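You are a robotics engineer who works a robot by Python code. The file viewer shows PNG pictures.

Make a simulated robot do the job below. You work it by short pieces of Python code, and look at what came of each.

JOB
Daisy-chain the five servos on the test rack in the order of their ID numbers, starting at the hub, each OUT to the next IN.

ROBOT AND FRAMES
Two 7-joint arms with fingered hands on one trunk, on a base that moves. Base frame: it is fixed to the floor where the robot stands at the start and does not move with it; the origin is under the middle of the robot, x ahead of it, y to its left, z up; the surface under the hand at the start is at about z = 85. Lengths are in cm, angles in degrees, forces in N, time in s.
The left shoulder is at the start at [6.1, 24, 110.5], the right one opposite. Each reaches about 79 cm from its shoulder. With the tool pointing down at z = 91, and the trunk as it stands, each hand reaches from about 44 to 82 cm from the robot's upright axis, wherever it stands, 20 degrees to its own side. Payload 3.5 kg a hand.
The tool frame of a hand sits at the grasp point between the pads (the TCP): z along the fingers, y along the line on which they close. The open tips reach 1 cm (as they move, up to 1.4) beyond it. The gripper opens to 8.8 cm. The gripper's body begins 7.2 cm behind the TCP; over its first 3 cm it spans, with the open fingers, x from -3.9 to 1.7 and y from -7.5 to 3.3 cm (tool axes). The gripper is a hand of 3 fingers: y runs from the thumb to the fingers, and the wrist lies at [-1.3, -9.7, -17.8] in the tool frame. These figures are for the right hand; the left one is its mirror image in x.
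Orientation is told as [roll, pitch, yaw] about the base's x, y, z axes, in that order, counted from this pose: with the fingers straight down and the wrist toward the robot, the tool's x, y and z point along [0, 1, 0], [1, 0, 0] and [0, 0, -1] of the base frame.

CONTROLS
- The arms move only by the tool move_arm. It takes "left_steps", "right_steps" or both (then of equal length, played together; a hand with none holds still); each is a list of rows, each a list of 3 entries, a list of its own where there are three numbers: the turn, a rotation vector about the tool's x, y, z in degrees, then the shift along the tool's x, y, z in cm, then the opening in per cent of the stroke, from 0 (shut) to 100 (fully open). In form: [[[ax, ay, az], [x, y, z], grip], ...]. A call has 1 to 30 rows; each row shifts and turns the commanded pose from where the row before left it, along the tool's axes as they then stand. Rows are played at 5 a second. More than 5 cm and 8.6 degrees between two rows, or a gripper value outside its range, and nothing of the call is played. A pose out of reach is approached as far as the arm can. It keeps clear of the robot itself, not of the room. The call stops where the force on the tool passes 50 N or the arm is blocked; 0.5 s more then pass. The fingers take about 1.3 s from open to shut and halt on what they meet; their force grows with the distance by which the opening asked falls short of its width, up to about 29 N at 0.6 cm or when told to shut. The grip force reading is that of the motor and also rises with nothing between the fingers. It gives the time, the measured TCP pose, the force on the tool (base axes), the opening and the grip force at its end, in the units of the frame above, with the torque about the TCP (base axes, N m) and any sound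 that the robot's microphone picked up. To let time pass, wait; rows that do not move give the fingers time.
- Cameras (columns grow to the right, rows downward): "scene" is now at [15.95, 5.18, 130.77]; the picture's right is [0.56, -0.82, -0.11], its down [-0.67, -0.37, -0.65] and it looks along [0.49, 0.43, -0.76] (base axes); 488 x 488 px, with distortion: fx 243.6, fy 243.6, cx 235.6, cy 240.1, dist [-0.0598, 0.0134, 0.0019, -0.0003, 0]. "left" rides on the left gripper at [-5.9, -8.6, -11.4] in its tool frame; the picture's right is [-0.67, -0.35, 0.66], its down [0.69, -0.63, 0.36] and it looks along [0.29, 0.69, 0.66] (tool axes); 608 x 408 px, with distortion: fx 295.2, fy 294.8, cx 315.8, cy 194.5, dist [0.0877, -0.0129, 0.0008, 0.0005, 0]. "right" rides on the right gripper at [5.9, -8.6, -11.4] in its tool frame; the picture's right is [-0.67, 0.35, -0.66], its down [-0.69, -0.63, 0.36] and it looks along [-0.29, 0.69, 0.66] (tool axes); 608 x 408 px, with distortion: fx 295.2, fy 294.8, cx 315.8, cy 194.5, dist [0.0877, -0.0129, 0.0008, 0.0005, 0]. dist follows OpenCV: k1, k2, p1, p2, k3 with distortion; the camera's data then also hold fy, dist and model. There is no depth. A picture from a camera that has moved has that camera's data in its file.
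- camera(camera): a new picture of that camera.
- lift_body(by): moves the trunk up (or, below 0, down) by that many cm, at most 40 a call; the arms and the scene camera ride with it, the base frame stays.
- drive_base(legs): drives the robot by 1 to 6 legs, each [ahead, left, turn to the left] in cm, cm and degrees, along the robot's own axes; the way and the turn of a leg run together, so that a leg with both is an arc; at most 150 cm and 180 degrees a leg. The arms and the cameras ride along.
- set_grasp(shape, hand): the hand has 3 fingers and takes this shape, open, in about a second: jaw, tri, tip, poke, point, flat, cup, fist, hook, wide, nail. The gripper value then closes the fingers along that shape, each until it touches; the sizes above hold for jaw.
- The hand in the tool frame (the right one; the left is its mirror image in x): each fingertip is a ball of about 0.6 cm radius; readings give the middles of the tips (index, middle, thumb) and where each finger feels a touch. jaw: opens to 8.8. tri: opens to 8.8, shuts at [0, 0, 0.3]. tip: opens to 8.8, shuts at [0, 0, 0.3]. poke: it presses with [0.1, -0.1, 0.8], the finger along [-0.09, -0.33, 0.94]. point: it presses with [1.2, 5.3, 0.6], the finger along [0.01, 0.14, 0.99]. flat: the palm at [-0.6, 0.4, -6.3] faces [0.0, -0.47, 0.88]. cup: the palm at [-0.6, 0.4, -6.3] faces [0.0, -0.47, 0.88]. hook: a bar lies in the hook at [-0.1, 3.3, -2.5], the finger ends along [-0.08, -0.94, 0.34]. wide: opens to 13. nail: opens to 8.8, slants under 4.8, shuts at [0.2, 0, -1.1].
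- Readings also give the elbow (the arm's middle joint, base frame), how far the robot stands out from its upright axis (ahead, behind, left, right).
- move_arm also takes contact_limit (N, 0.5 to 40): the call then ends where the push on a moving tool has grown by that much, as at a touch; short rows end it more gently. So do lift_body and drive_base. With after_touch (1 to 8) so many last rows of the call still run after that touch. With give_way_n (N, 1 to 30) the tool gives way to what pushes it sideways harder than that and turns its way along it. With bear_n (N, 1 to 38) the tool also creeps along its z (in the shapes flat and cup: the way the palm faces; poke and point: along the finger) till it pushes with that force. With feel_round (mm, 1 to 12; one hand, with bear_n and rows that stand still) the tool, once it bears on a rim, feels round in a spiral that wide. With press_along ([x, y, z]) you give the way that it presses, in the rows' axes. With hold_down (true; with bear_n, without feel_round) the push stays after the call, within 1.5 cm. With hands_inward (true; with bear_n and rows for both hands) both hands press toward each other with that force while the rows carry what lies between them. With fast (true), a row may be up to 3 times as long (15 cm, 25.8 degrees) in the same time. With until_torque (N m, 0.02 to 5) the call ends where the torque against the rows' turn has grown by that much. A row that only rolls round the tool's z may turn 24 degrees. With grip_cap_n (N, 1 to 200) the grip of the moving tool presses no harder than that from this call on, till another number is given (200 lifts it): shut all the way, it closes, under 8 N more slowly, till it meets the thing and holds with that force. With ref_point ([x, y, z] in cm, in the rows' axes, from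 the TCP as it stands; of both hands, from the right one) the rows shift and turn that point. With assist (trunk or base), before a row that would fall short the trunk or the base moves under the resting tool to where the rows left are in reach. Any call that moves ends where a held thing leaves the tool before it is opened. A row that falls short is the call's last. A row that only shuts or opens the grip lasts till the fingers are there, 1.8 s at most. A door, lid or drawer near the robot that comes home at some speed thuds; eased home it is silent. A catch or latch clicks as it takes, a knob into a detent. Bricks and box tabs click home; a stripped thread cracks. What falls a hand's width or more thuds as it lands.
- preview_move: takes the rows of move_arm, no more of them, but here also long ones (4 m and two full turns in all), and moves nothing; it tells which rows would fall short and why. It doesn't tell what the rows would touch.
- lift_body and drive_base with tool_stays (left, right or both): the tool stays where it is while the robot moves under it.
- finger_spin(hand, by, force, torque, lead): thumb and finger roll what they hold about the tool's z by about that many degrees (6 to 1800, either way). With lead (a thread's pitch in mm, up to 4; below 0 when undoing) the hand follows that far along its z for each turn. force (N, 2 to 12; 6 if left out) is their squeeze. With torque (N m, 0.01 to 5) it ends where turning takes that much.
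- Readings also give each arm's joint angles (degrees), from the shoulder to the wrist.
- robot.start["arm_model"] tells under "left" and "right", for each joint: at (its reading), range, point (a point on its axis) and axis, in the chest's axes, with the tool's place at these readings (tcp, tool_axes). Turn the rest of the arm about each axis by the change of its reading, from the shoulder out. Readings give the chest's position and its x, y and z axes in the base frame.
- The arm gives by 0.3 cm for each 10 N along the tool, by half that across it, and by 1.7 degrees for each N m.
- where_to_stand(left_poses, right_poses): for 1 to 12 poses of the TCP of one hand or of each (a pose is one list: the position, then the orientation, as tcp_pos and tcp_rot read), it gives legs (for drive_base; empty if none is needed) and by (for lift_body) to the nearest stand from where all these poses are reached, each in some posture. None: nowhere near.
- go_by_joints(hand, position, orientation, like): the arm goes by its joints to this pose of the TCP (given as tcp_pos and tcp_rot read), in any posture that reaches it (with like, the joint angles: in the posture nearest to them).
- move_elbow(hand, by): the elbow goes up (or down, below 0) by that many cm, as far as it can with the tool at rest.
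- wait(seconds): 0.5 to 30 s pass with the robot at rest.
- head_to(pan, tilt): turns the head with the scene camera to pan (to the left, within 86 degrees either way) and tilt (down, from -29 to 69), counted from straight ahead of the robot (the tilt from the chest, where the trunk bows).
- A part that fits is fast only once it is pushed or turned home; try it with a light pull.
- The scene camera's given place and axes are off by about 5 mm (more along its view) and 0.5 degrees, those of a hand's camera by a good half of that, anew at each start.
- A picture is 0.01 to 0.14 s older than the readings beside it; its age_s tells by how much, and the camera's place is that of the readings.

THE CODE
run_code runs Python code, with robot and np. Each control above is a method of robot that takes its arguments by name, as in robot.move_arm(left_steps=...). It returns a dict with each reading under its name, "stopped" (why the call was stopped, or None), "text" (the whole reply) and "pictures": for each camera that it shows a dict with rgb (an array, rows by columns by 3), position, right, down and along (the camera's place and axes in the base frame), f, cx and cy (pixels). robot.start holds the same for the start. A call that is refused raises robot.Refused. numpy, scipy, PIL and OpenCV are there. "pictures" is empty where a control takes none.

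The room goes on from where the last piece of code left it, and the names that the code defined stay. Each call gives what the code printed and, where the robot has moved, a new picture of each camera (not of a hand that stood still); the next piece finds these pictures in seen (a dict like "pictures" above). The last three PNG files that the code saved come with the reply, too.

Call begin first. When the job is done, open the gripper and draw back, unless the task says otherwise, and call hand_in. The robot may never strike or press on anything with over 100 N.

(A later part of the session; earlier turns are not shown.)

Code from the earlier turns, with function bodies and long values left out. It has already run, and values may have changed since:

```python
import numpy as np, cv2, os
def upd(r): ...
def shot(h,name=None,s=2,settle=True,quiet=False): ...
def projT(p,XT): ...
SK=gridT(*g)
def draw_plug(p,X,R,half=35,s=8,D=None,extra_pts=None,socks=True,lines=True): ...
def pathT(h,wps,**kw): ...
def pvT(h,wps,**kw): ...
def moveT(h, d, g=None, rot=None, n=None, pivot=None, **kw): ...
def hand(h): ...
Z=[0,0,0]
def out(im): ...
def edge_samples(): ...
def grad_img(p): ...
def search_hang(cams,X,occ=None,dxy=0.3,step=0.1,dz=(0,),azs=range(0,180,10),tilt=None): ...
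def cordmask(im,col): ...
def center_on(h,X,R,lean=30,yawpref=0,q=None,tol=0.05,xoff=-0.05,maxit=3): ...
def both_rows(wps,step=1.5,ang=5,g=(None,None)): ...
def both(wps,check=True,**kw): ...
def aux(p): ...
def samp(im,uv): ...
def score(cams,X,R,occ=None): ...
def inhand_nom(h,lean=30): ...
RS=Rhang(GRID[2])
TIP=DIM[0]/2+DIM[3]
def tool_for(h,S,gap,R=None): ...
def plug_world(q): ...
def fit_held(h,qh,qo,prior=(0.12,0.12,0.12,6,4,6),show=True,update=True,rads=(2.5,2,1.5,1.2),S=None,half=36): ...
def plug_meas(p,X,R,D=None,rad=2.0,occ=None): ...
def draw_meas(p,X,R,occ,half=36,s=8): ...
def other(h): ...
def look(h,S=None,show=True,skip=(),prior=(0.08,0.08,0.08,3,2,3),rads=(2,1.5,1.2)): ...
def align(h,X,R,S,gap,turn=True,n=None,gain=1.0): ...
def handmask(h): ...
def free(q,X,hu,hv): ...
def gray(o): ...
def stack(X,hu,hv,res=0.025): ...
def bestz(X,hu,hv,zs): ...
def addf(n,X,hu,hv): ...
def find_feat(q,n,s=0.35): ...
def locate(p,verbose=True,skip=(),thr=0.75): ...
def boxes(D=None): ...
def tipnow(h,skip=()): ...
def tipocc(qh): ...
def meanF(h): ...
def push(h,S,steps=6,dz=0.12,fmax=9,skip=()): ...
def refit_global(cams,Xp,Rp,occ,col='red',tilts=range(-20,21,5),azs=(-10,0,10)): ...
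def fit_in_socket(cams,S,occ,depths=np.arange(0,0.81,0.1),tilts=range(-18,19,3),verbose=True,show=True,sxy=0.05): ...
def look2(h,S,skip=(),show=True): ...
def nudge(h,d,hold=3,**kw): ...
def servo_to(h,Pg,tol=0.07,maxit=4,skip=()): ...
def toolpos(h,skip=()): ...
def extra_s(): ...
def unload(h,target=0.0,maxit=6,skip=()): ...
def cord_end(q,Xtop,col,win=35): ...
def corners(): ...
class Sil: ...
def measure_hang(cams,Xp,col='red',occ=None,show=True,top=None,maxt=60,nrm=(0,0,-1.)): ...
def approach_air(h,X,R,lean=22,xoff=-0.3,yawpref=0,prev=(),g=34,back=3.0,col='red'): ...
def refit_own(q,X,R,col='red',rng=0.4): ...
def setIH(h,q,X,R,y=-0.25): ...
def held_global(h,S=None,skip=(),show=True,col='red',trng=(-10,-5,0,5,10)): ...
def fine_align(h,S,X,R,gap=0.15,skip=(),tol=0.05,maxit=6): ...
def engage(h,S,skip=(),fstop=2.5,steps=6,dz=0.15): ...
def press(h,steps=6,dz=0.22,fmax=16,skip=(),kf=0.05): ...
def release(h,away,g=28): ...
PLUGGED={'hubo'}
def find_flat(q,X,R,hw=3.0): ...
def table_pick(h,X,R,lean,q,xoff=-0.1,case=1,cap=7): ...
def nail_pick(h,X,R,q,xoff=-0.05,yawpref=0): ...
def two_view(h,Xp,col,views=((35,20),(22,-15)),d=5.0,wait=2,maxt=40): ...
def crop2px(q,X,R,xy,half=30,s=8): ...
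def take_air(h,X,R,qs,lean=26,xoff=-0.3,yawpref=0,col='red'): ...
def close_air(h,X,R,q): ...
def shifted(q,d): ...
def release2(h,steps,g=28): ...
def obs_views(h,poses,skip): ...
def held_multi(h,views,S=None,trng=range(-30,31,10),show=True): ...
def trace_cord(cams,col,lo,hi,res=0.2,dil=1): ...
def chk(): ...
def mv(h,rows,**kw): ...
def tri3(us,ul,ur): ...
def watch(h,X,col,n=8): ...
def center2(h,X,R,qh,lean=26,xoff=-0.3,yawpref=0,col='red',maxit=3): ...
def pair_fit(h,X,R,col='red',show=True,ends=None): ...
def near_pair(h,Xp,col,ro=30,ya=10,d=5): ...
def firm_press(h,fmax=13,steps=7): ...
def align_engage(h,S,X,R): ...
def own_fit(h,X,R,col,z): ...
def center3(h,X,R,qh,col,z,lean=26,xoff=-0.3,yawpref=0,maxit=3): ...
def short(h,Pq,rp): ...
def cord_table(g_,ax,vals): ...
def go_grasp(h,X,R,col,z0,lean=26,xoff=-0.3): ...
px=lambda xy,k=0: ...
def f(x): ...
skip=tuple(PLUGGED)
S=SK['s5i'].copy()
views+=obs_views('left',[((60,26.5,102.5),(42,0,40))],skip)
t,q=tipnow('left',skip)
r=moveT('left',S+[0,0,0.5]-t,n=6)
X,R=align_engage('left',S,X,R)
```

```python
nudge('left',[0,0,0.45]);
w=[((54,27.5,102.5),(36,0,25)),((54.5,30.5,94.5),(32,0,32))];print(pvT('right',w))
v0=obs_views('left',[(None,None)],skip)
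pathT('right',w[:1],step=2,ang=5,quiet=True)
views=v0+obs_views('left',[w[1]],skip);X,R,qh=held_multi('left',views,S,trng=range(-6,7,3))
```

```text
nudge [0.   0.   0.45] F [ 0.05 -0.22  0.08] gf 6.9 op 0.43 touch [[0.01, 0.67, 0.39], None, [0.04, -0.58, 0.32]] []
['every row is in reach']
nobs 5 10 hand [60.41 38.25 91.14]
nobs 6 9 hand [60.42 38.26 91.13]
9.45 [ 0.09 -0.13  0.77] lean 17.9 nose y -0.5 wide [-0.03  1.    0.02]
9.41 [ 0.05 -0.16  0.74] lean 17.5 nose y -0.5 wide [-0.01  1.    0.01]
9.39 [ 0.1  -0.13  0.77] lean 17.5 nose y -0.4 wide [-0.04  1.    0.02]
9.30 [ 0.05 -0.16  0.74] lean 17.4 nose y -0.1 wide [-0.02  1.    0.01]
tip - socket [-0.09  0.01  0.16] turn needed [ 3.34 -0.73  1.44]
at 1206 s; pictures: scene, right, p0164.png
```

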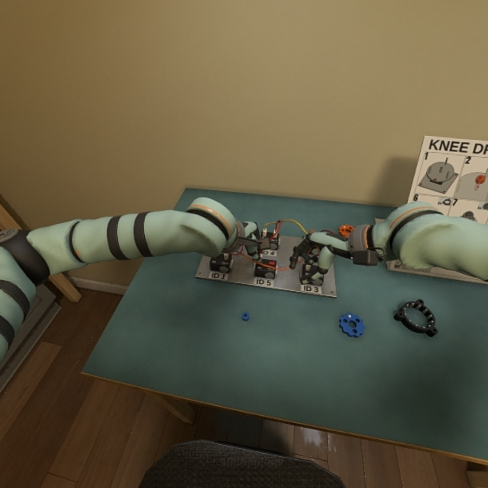

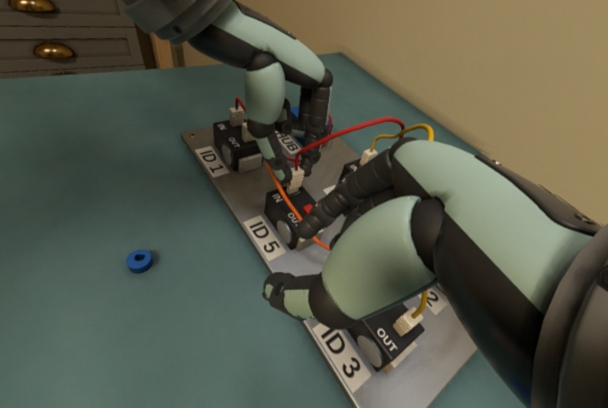

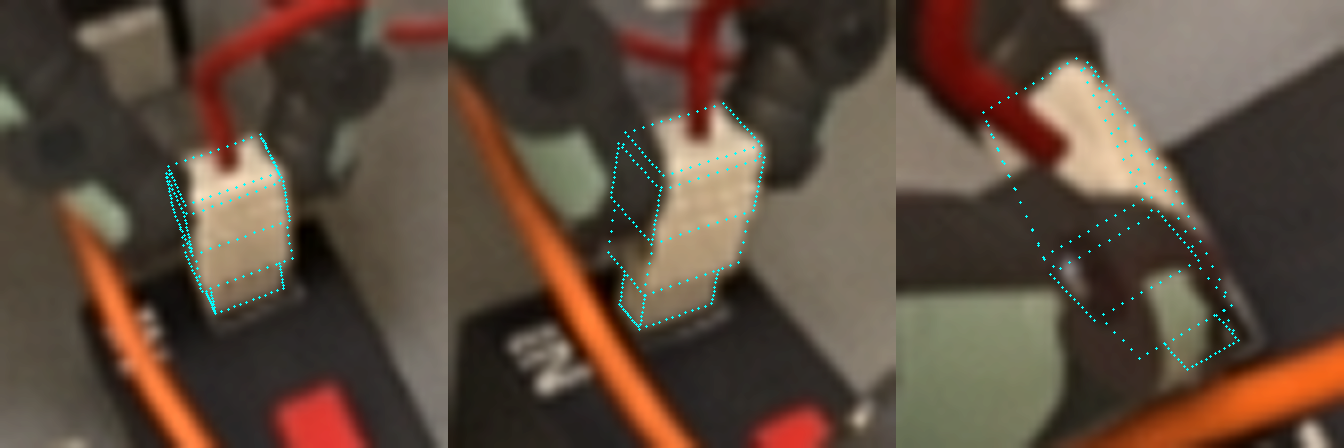

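```python
align('left',X,R,S,0.3,gain=0.9)
X,R,qh,qo=look('left',S,skip=skip,prior=(0.04,0.04,0.04,1,1,2),show=False)
t=X+R[:,0]*TIP-S
if np.linalg.norm(t[:2])>0.05:
    nudge('left',[-t[0],-t[1],min(0,0.25-t[2])]);X,R,qh,qo=look('left',S,skip=skip,prior=(0.04,0.04,0.04,1,1,2),show=False)
engage('left',S,skip,steps=8,fstop=3)
qh,qo=locate(shot('left',quiet=True),False,skip=skip),locate(shot('right',quiet=True),False,skip=skip)
X,R=fit_held('left',qh,qo,S=S,update=False,prior=(0.06,0.06,0.08,3,3,3),rads=(2,1.5,1.2))
```

```text
sockets seen 7 8
plug [60.35 37.99 90.61] nose [-0.01 -0.   -1.  ] wide [ 1.   -0.01 -0.01] n [38, 12] medres 0.14 sd [0.02 0.02 0.02 0.63 0.82 1.19] 
in hand [ 0.12 -0.16  0.76] lean 18.2 nose y -0.8
tip - socket [-0.01  0.02  0.38] turn needed [ 0.2  -0.5  -0.15]
nudge [ 0.   -0.   -0.15] F [ 0.08 -0.25 -0.03] gf 6.8 op 0.43 touch [[-0.02, 0.6, 0.34], None, [-0.01, -0.7, 0.31]] []
nudge [ 0.   -0.06 -0.15] F [0.07 0.09 0.79] gf 6.7 op 0.43 touch [[0.03, 0.58, 0.42], None, [-0.04, -0.58, 0.27]] []
nudge [-0.    0.   -0.15] F [0.19 0.42 1.98] gf 6.5 op 0.49 touch [[0.02, 0.59, 0.44], None, [0.0, -0.61, 0.32]] []
nudge [ 0.05  0.06 -0.15] F [-0.06 -0.13  2.49] gf 7.2 op 0.5 touch [[0.02, 0.59, 0.39], None, [-0.01, -0.61, 0.24]] []
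nudge [ 0.    0.   -0.15] F [-0.36  0.02  4.55] gf 6.7 op 0.5 touch [[0.01, 0.61, 0.37], None, [-0.02, -0.62, 0.35]] []
rigid tip [-0.   -0.05 -0.16] [-0.21 -0.27  4.25]
plug [60.39 37.92 90.11] nose [-0.04 -0.02 -1.  ] wide [ 1.   -0.01 -0.04] n [32, 17] medres 0.17 sd [0.02 0.01 0.03 0.84 1.65 1.09] 
in hand [ 0.1  -0.13  0.71] lean 17.2 nose y -2.4
tip - socket [-0.01 -0.07 -0.11] turn needed [ 1.25 -2.11 -0.34]
at 1216 s; pictures: scene, left, p0165.png
```

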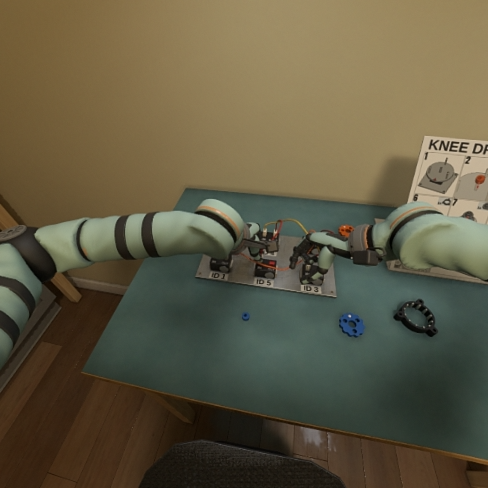

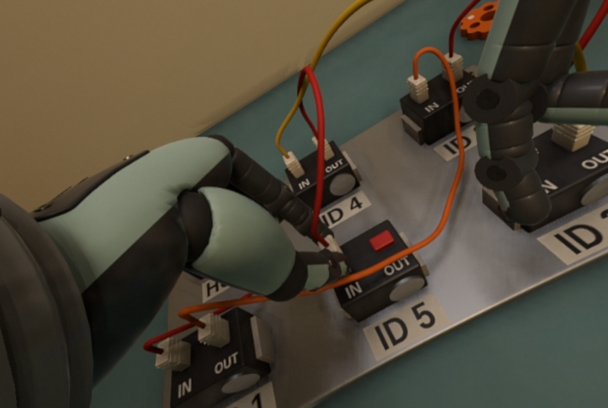

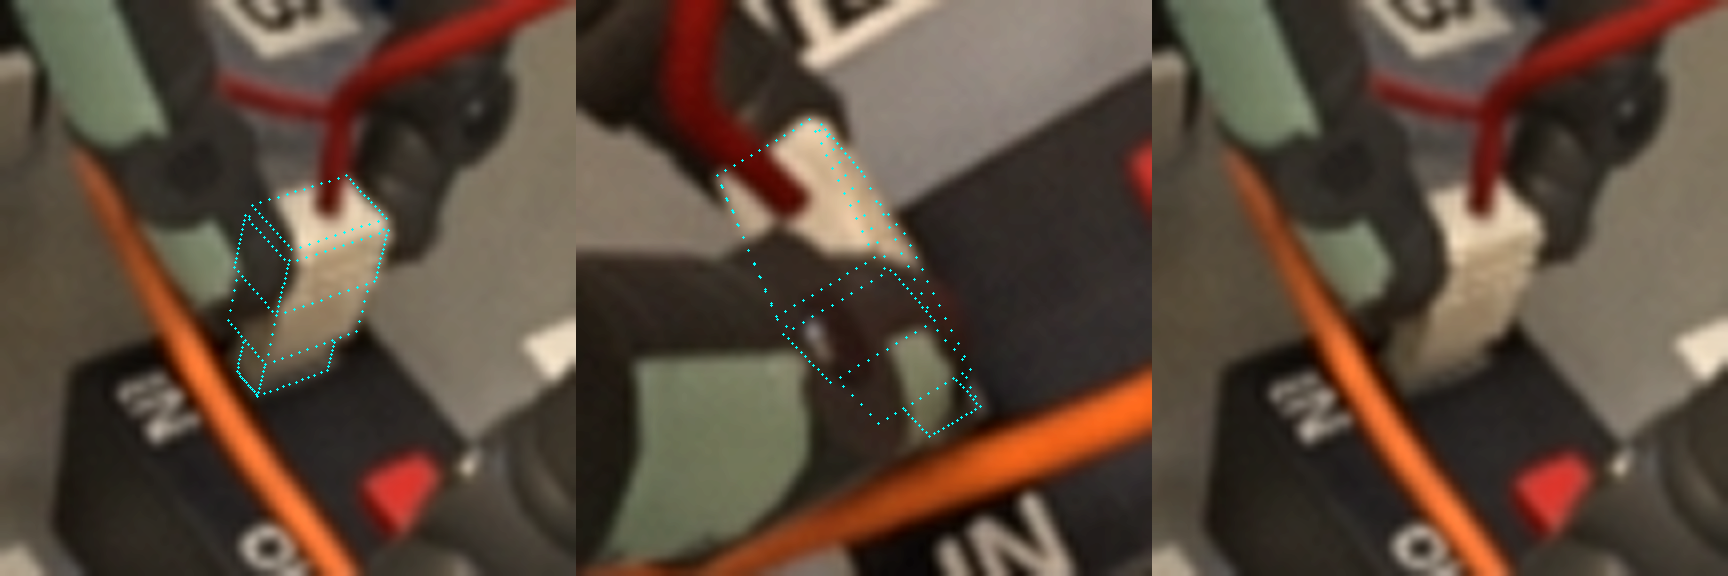

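```python
nudge('left',[0,0.04,0])
sn=firm_press('left')
qh,qo=locate(shot('left',quiet=True),False,skip=skip),locate(shot('right',quiet=True),False,skip=skip)
Xs=S+[0,0,0.82];out(np.hstack([draw_plug(q,Xs,RS,half=36) for q in(qo,qh)]+[draw_plug(qo,Xs,RS,half=36,lines=False)]))
```

```text
nudge [0.   0.04 0.  ] F [-0.44  0.71  4.15] gf 6.7 op 0.5 touch [[-0.04, 0.65, 0.41], None, [0.0, -0.62, 0.31]] []
[-0.32  0.16  3.87] 11.6 [[-0.02, 0.59, 0.38], None, [-0.03, -0.6, 0.36]]
[-1.04  0.33  4.01] 16.1 [[-0.21, 0.61, 0.41], None, [0.01, -0.62, 0.26]]
nudge [-0.06  0.   -0.22] F [0.19 0.35 5.99] gf 15.6 op 0.36 touch [[-0.17, 0.62, 0.38], None, [-0.07, -0.54, 0.36]] []
   moved [-0.09 -0.02 -0.06] F [0.21 0.23 5.91] []
nudge [ 0.    0.   -0.22] F [0.09 0.05 8.49] gf 16.0 op 0.36 touch [[-0.11, 0.59, 0.4], None, [-0.07, -0.49, 0.34]] []
   moved [-0.08  0.02 -0.19] F [-0.12  0.07  8.22] []
nudge [-0.    0.   -0.22] F [-0.57  0.5  10.43] gf 16.1 op 0.36 touch [[-0.22, 0.55, 0.39], None, [-0.04, -0.5, 0.34]] []
   moved [-0.07 -0.03 -0.3 ] F [-0.63  0.5  10.4 ] []
nudge [-0.03  0.03 -0.22] F [-0.59  0.28  8.84] gf 15.5 op 0.36 touch [[-0.13, 0.59, 0.39], None, [-0.05, -0.53, 0.31]] ['heard: snap']
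   moved [-0.1   0.01 -0.62] F [-0.39 -0.01  8.72] []
nudge [-0.   -0.   -0.22] F [-0.61  0.35 11.7 ] gf 15.8 op 0.38 touch [[-0.22, 0.65, 0.38], None, [-0.07, -0.68, 0.32]] []
   moved [-0.13 -0.01 -0.68] F [-0.69  0.33 11.44] []
snapped True
at 1228 s; pictures: scene, left, p0166.png
```

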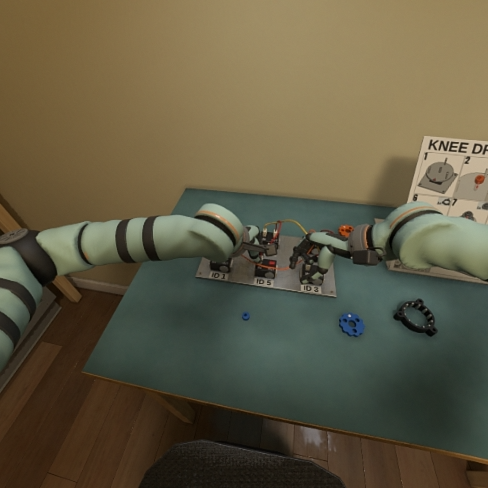

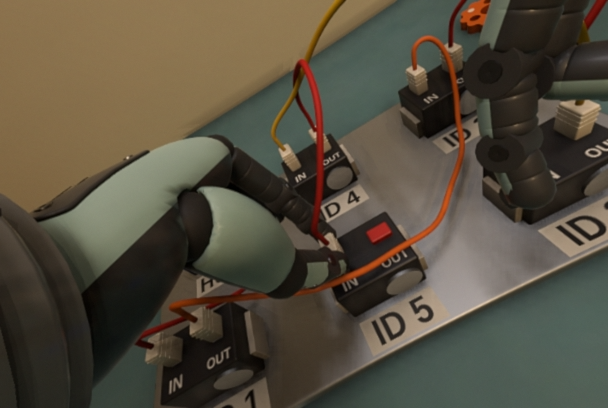

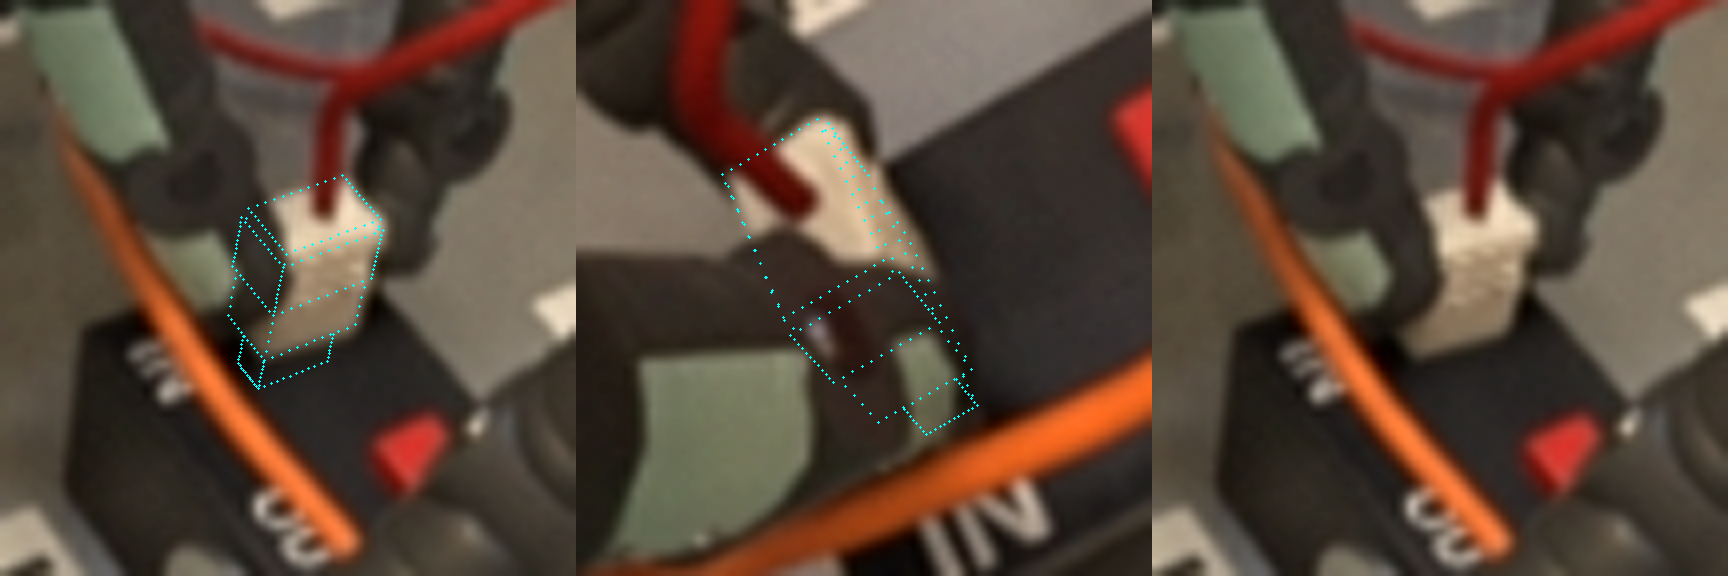

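```python
release2('left',[[0,0.8,1.6],[0,1.8,4.5]],g=24)
PLUGGED.add('s5i');skip=tuple(PLUGGED)
r=pathT('right',[((51.5,28,97),(32,0,20))],step=1.5,ang=5,quiet=True);print([l for l in r['text'].split('\n') if 'heard' in l])
r=pathT('left',[((57,48,101),(-25,0,-15))],step=2,ang=5,quiet=True);print([l for l in r['text'].split('\n') if 'heard' in l])
```

```text
nudge [-0.03  0.01  0.45] F [-0.27 -0.5   3.85] gf 16.1 op 0.35 touch [[-0.17, 0.57, 0.38], None, [0.0, -0.55, 0.34]] []
[]
[-0.2, 0.2, -0.2] [] None
[-0.7, 0.7, -0.1] [] None
left T [60.36 40.77 96.08] rpy [-18.5  -0.1   1.2] F [-0.39  0.91 -0.1 ] M [-0.   -0.03 -0.02] op 2.11 gf 0.1 tips [[-0.04, 1.68, 0.45], [-0.06, -1.65, 0.19]] stop None []
[]
[]
at 1237 s; pictures: scene, right, left
```

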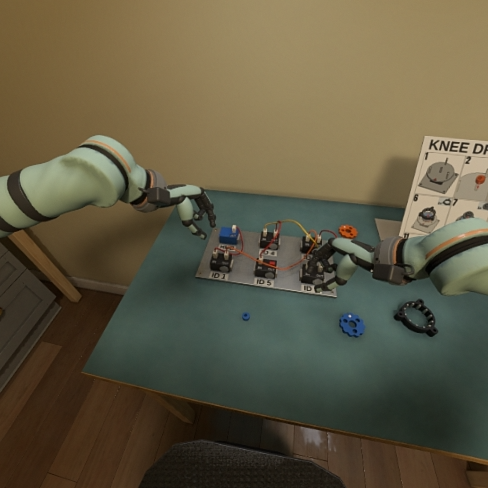

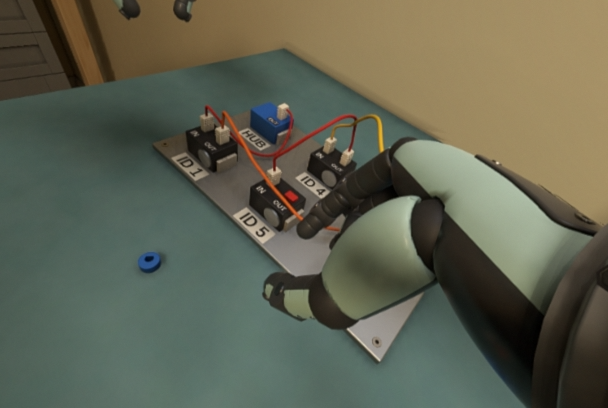

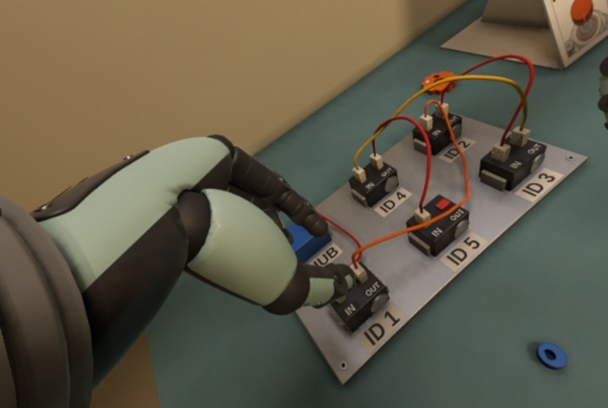

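```python
qL1,qR1=locate(shot('left',quiet=True),skip=skip),locate(shot('right',quiet=True),skip=skip)
pathT('left',[((60,57,101),(-25,0,-10)),((62,57,94),(-30,0,-12))],step=2,ang=5,quiet=True)
w=[((51,20,99),(30,0,10)),((60,14,97),(28,0,5))];print(pvT('right',w));pathT('right',w,step=2,ang=5,quiet=True)
qL2,qR2=locate(shot('left',quiet=True),skip=skip),locate(shot('right',quiet=True),skip=skip)
use={'hubo':[qL2,qR1],'s1i':[qL2,qR1],'s1o':[qL2,qR1],'s2i':[qR2,qL1],'s2o':[qR2,qL1],'s3i':[qR2,qL1],'s3o':[qR2,qL1],'s4i':[qL1,qR1],'s4o':[qL1,qR1],'s5i':[qL1,qR1]}
tiles=[];noocc=lambda p,W:(W[:,2]<88.74)
for n,cs in use.items():
    print(n,end=' ');Xf,Rf,x=fit_in_socket(cs,SK[n],noocc,depths=np.arange(0.3,0.81,0.1),tilts=range(-3,4,3),show=False,sxy=0.03)
    im=np.vstack([draw_plug(q,SK[n]+[0,0,0.82],RS,half=22,s=7) for q in cs]).copy();cv2.putText(im,n,(5,22),0,0.8,(255,255,0),2);tiles.append(im)
out(np.hstack(tiles[:5]));out(np.hstack(tiles[5:]))
```

```text
located 591 11 rms 0.03 d [ 0.01 -0.03 -0.08] [-0.07 -0.05 -0.01]
located 592 6 rms 0.03 d [-0.01  0.06  0.01] [-0.01 -0.03 -0.01]
['every row is in reach']
located 593 12 rms 0.04 d [ 0.02  0.02 -0.08] [ 0.01  0.01 -0.  ]
located 594 9 rms 0.04 d [ 0. -0. -0.] [-0.04 -0.04  0.06]
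hubo in socket: off [0.01 0.01] depth 0.66 tilt u,v,yaw [ 0.13 -0.69  0.12] top [-0.01  0.01  1.67] score 11.8
s1i in socket: off [0.02 0.02] depth 0.72 tilt u,v,yaw [-1.16  1.05 -3.54] top [0.05 0.05 1.61] score 12.2
s1o in socket: off [0.02 0.01] depth 0.71 tilt u,v,yaw [-0.43  1.24 -2.7 ] top [0.06 0.02 1.62] score 13.5
s2i in socket: off [ 0.01 -0.01] depth 0.67 tilt u,v,yaw [-1.02 -2.01  1.93] top [-0.05  0.02  1.65] score 10.9
s2o in socket: off [-0.01  0.  ] depth 0.65 tilt u,v,yaw [-0.32 -1.96  2.35] top [-0.06  0.01  1.68] score 11.7
s3i in socket: off [-0.   -0.02] depth 0.68 tilt u,v,yaw [-4.3   2.78  4.92] top [0.08 0.1  1.64] score 13.2
s3o in socket: off [-0.    0.02] depth 0.74 tilt u,v,yaw [ 1.41  0.29 -4.22] top [ 0.   -0.02  1.59] score 13.6
s4i in socket: off [ 0.02 -0.01] depth 0.65 tilt u,v,yaw [-0.06 -1.76 -0.  ] top [-0.03 -0.    1.68] score 13.7
s4o in socket: off [ 0.01 -0.  ] depth 0.65 tilt u,v,yaw [ 0.13 -2.34 -0.59] top [-0.06 -0.01  1.68] score 12.9
s5i in socket: off [-0.   -0.01] depth 0.66 tilt u,v,yaw [-0.96 -0.7  -1.34] top [-0.02  0.02  1.67] score 11.6
at 1245 s; pictures: scene, right, left, p0167.png, p0168.png
```

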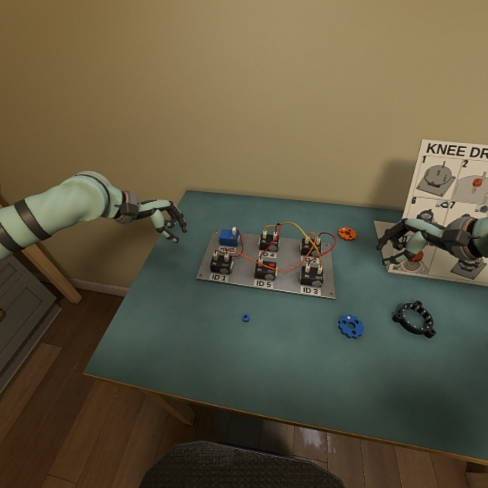

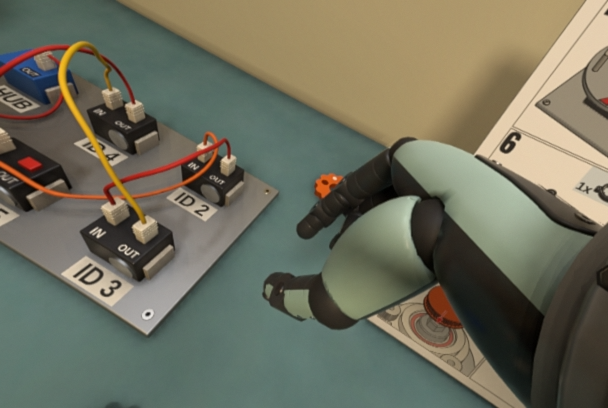

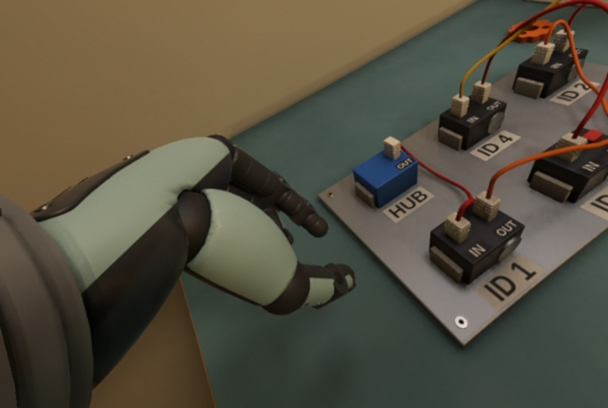

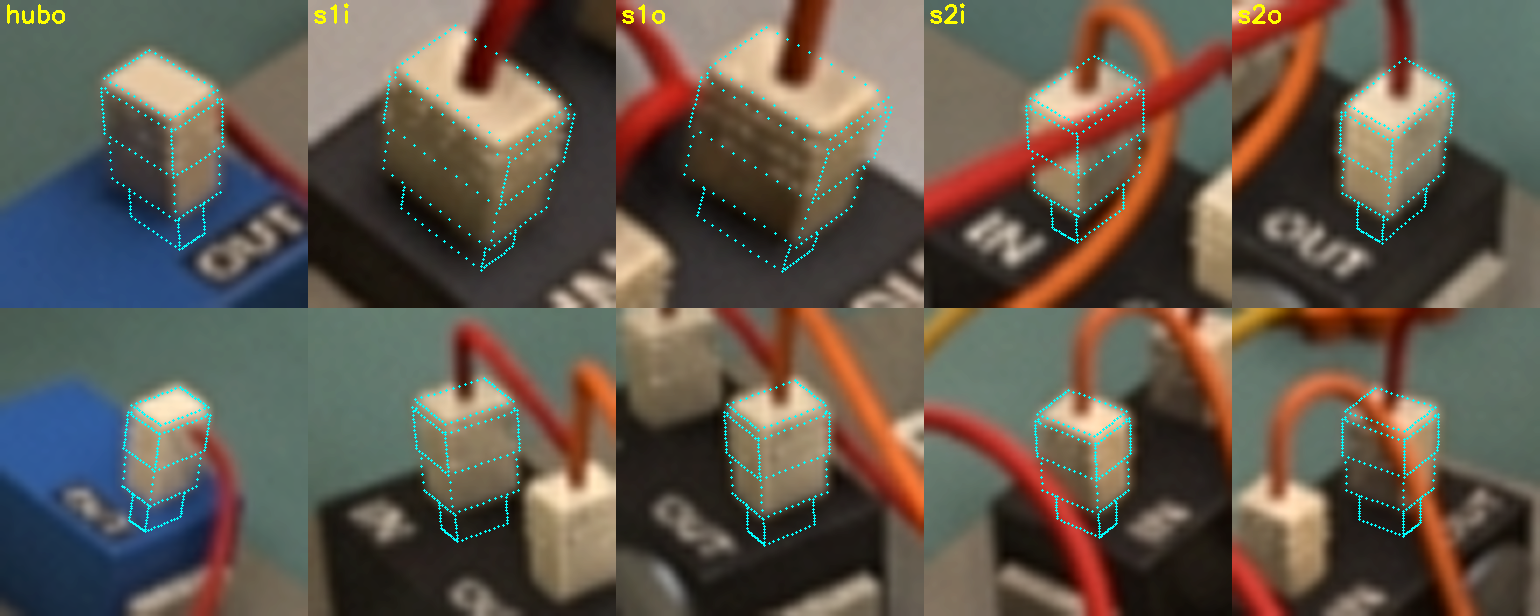

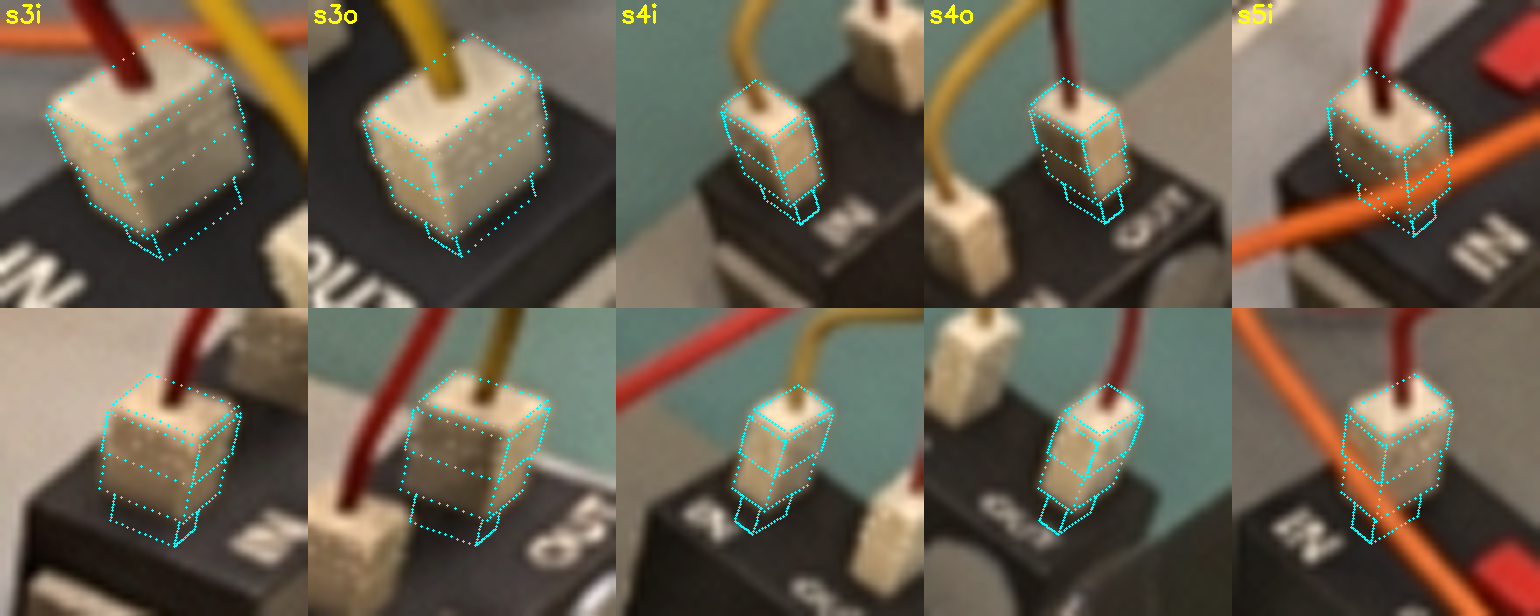

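```python
r=both([(((58,60,103),(-20,0,-12)),((55,12,104),(22,0,8))),(((48,62,108),(-10,0,-15)),((47,8,108),(15,0,15)))],step=2,ang=5)
mv('left',[[Z,Z,100]]*4);mv('right',[[Z,Z,100]]*4)
upd(robot.head_to(pan=-15,tilt=40));r=upd(robot.wait(seconds=10));print([l for l in r['text'].split('\n') if 'heard' in l]);hand('left');hand('right')
a=shot('scene',quiet=True);im=cv2.resize(a['rgb'],None,fx=2.5,fy=2.5,interpolation=cv2.INTER_CUBIC)
for P_ in[(48.7,40.2,85.4),(50.4,19,85.5),(54.4,5.2,85.6),(50,-8.5,85.5),(49.4,-16.4,85.6),(76,16,85.5)]:
    c=(projT(a,np.array(P_))[0]+.5)*2.5;cv2.drawMarker(im,(int(c[0]),int(c[1])),(255,255,0),cv2.MARKER_CROSS,10,1)
out(im)
upd(robot.head_to(pan=2,tilt=38));b=shot('scene',quiet=True);c=projT(b,np.array([65,36,89]))[0].astype(int)
out(cv2.resize(b['rgb'][c[1]-60:c[1]+50,c[0]-90:c[0]+90],None,fx=7,fy=7,interpolation=cv2.INTER_CUBIC))
```

```text
left [ 47.65  61.92 107.68] [ -9.9  -0.2 -15.4] op 2.11 gf 0.1 elbow [ 16.73  86.2  124.58] None
right [ 47.02   8.06 107.94] [15.  -0.3 14.5] op 2.66 gf 0.1 elbow [ 15.34 -16.93 124.38] None
[]
left T [ 47.63  61.92 107.68] rpy [ -9.9  -0.2 -15.4] F [ 0.02 -0.22 -0.4 ] M [ 0.   -0.02 -0.02] op 7.66 gf 0.2 tips [[-0.03, 4.86, 0.17], [0.01, -4.96, 0.08]] stop None ['left_mean force: [0.04, 0.01, -0.04]', 'right_mean force: [-0.03, 0.04, -0.05]']
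right T [ 46.9    8.19 107.95] rpy [15.1 -0.3 14.5] F [-0.59  0.13 -0.2 ] M [-0.01  0.   -0.01] op 8.8 gf 0.1 tips [[-0.03, 4.94, 0.27], [-0.06, -5.0, 0.05]] stop None ['left_mean force: [0.04, 0.01, -0.04]', 'right_mean force: [-0.03, 0.04, -0.05]']
at 1272 s; pictures: scene, right, left, p0169.png, p0170.png
```

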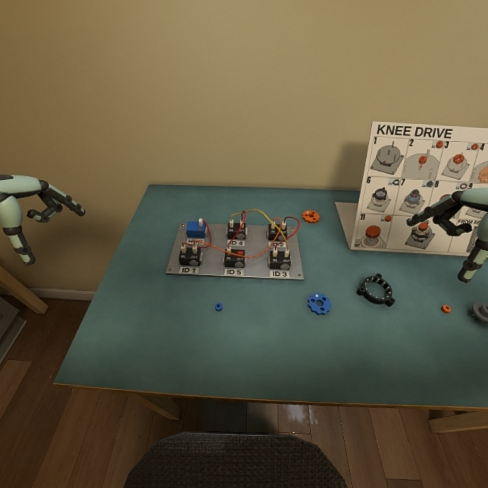

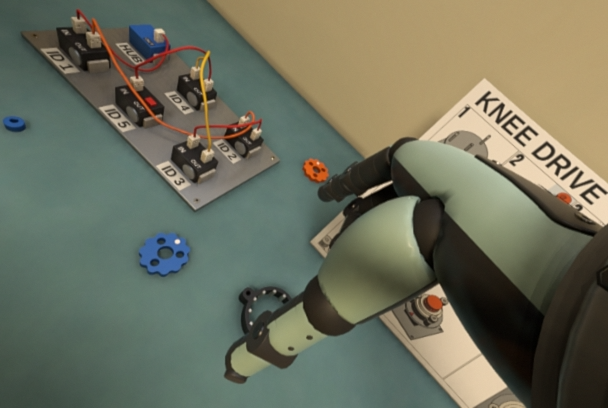

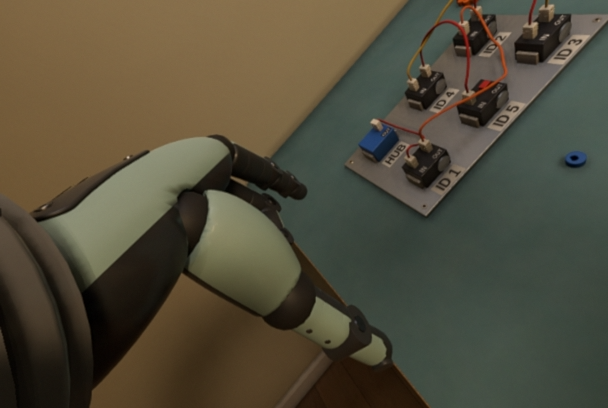

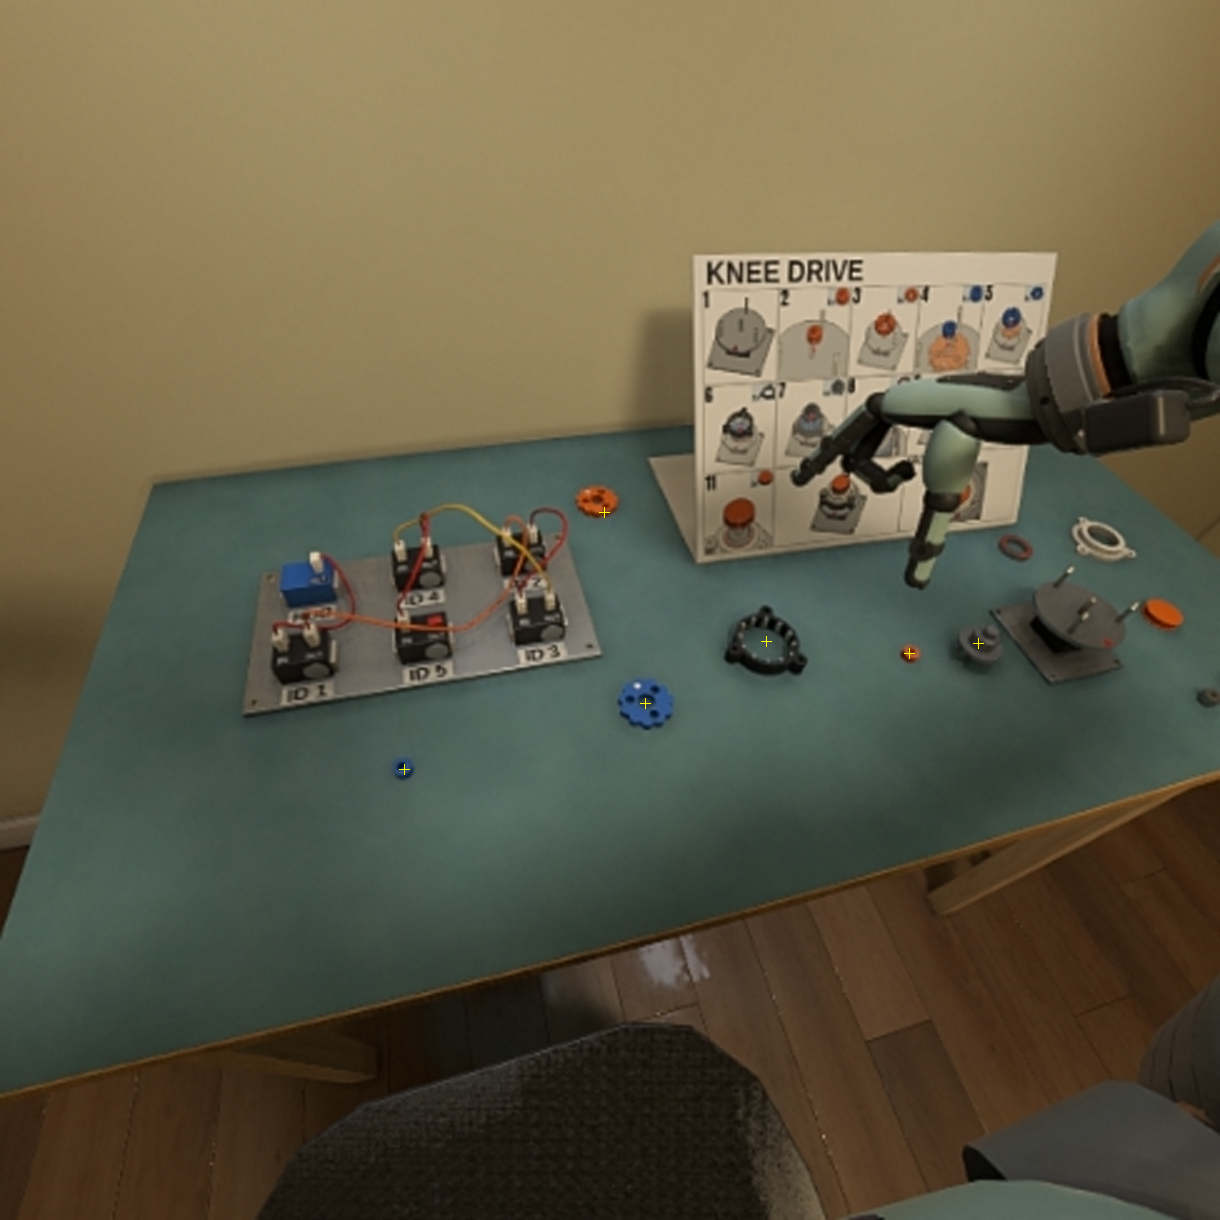

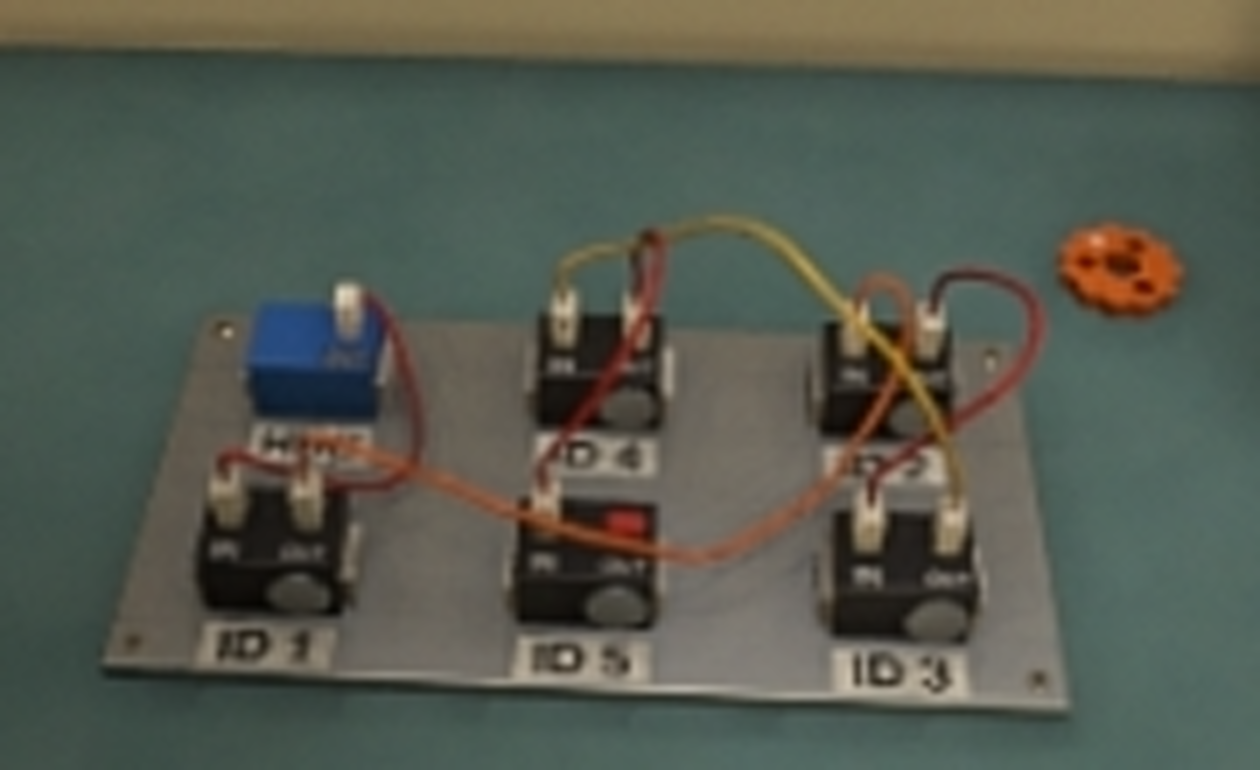

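Request:
hand_in()

```text
Handed in.
```

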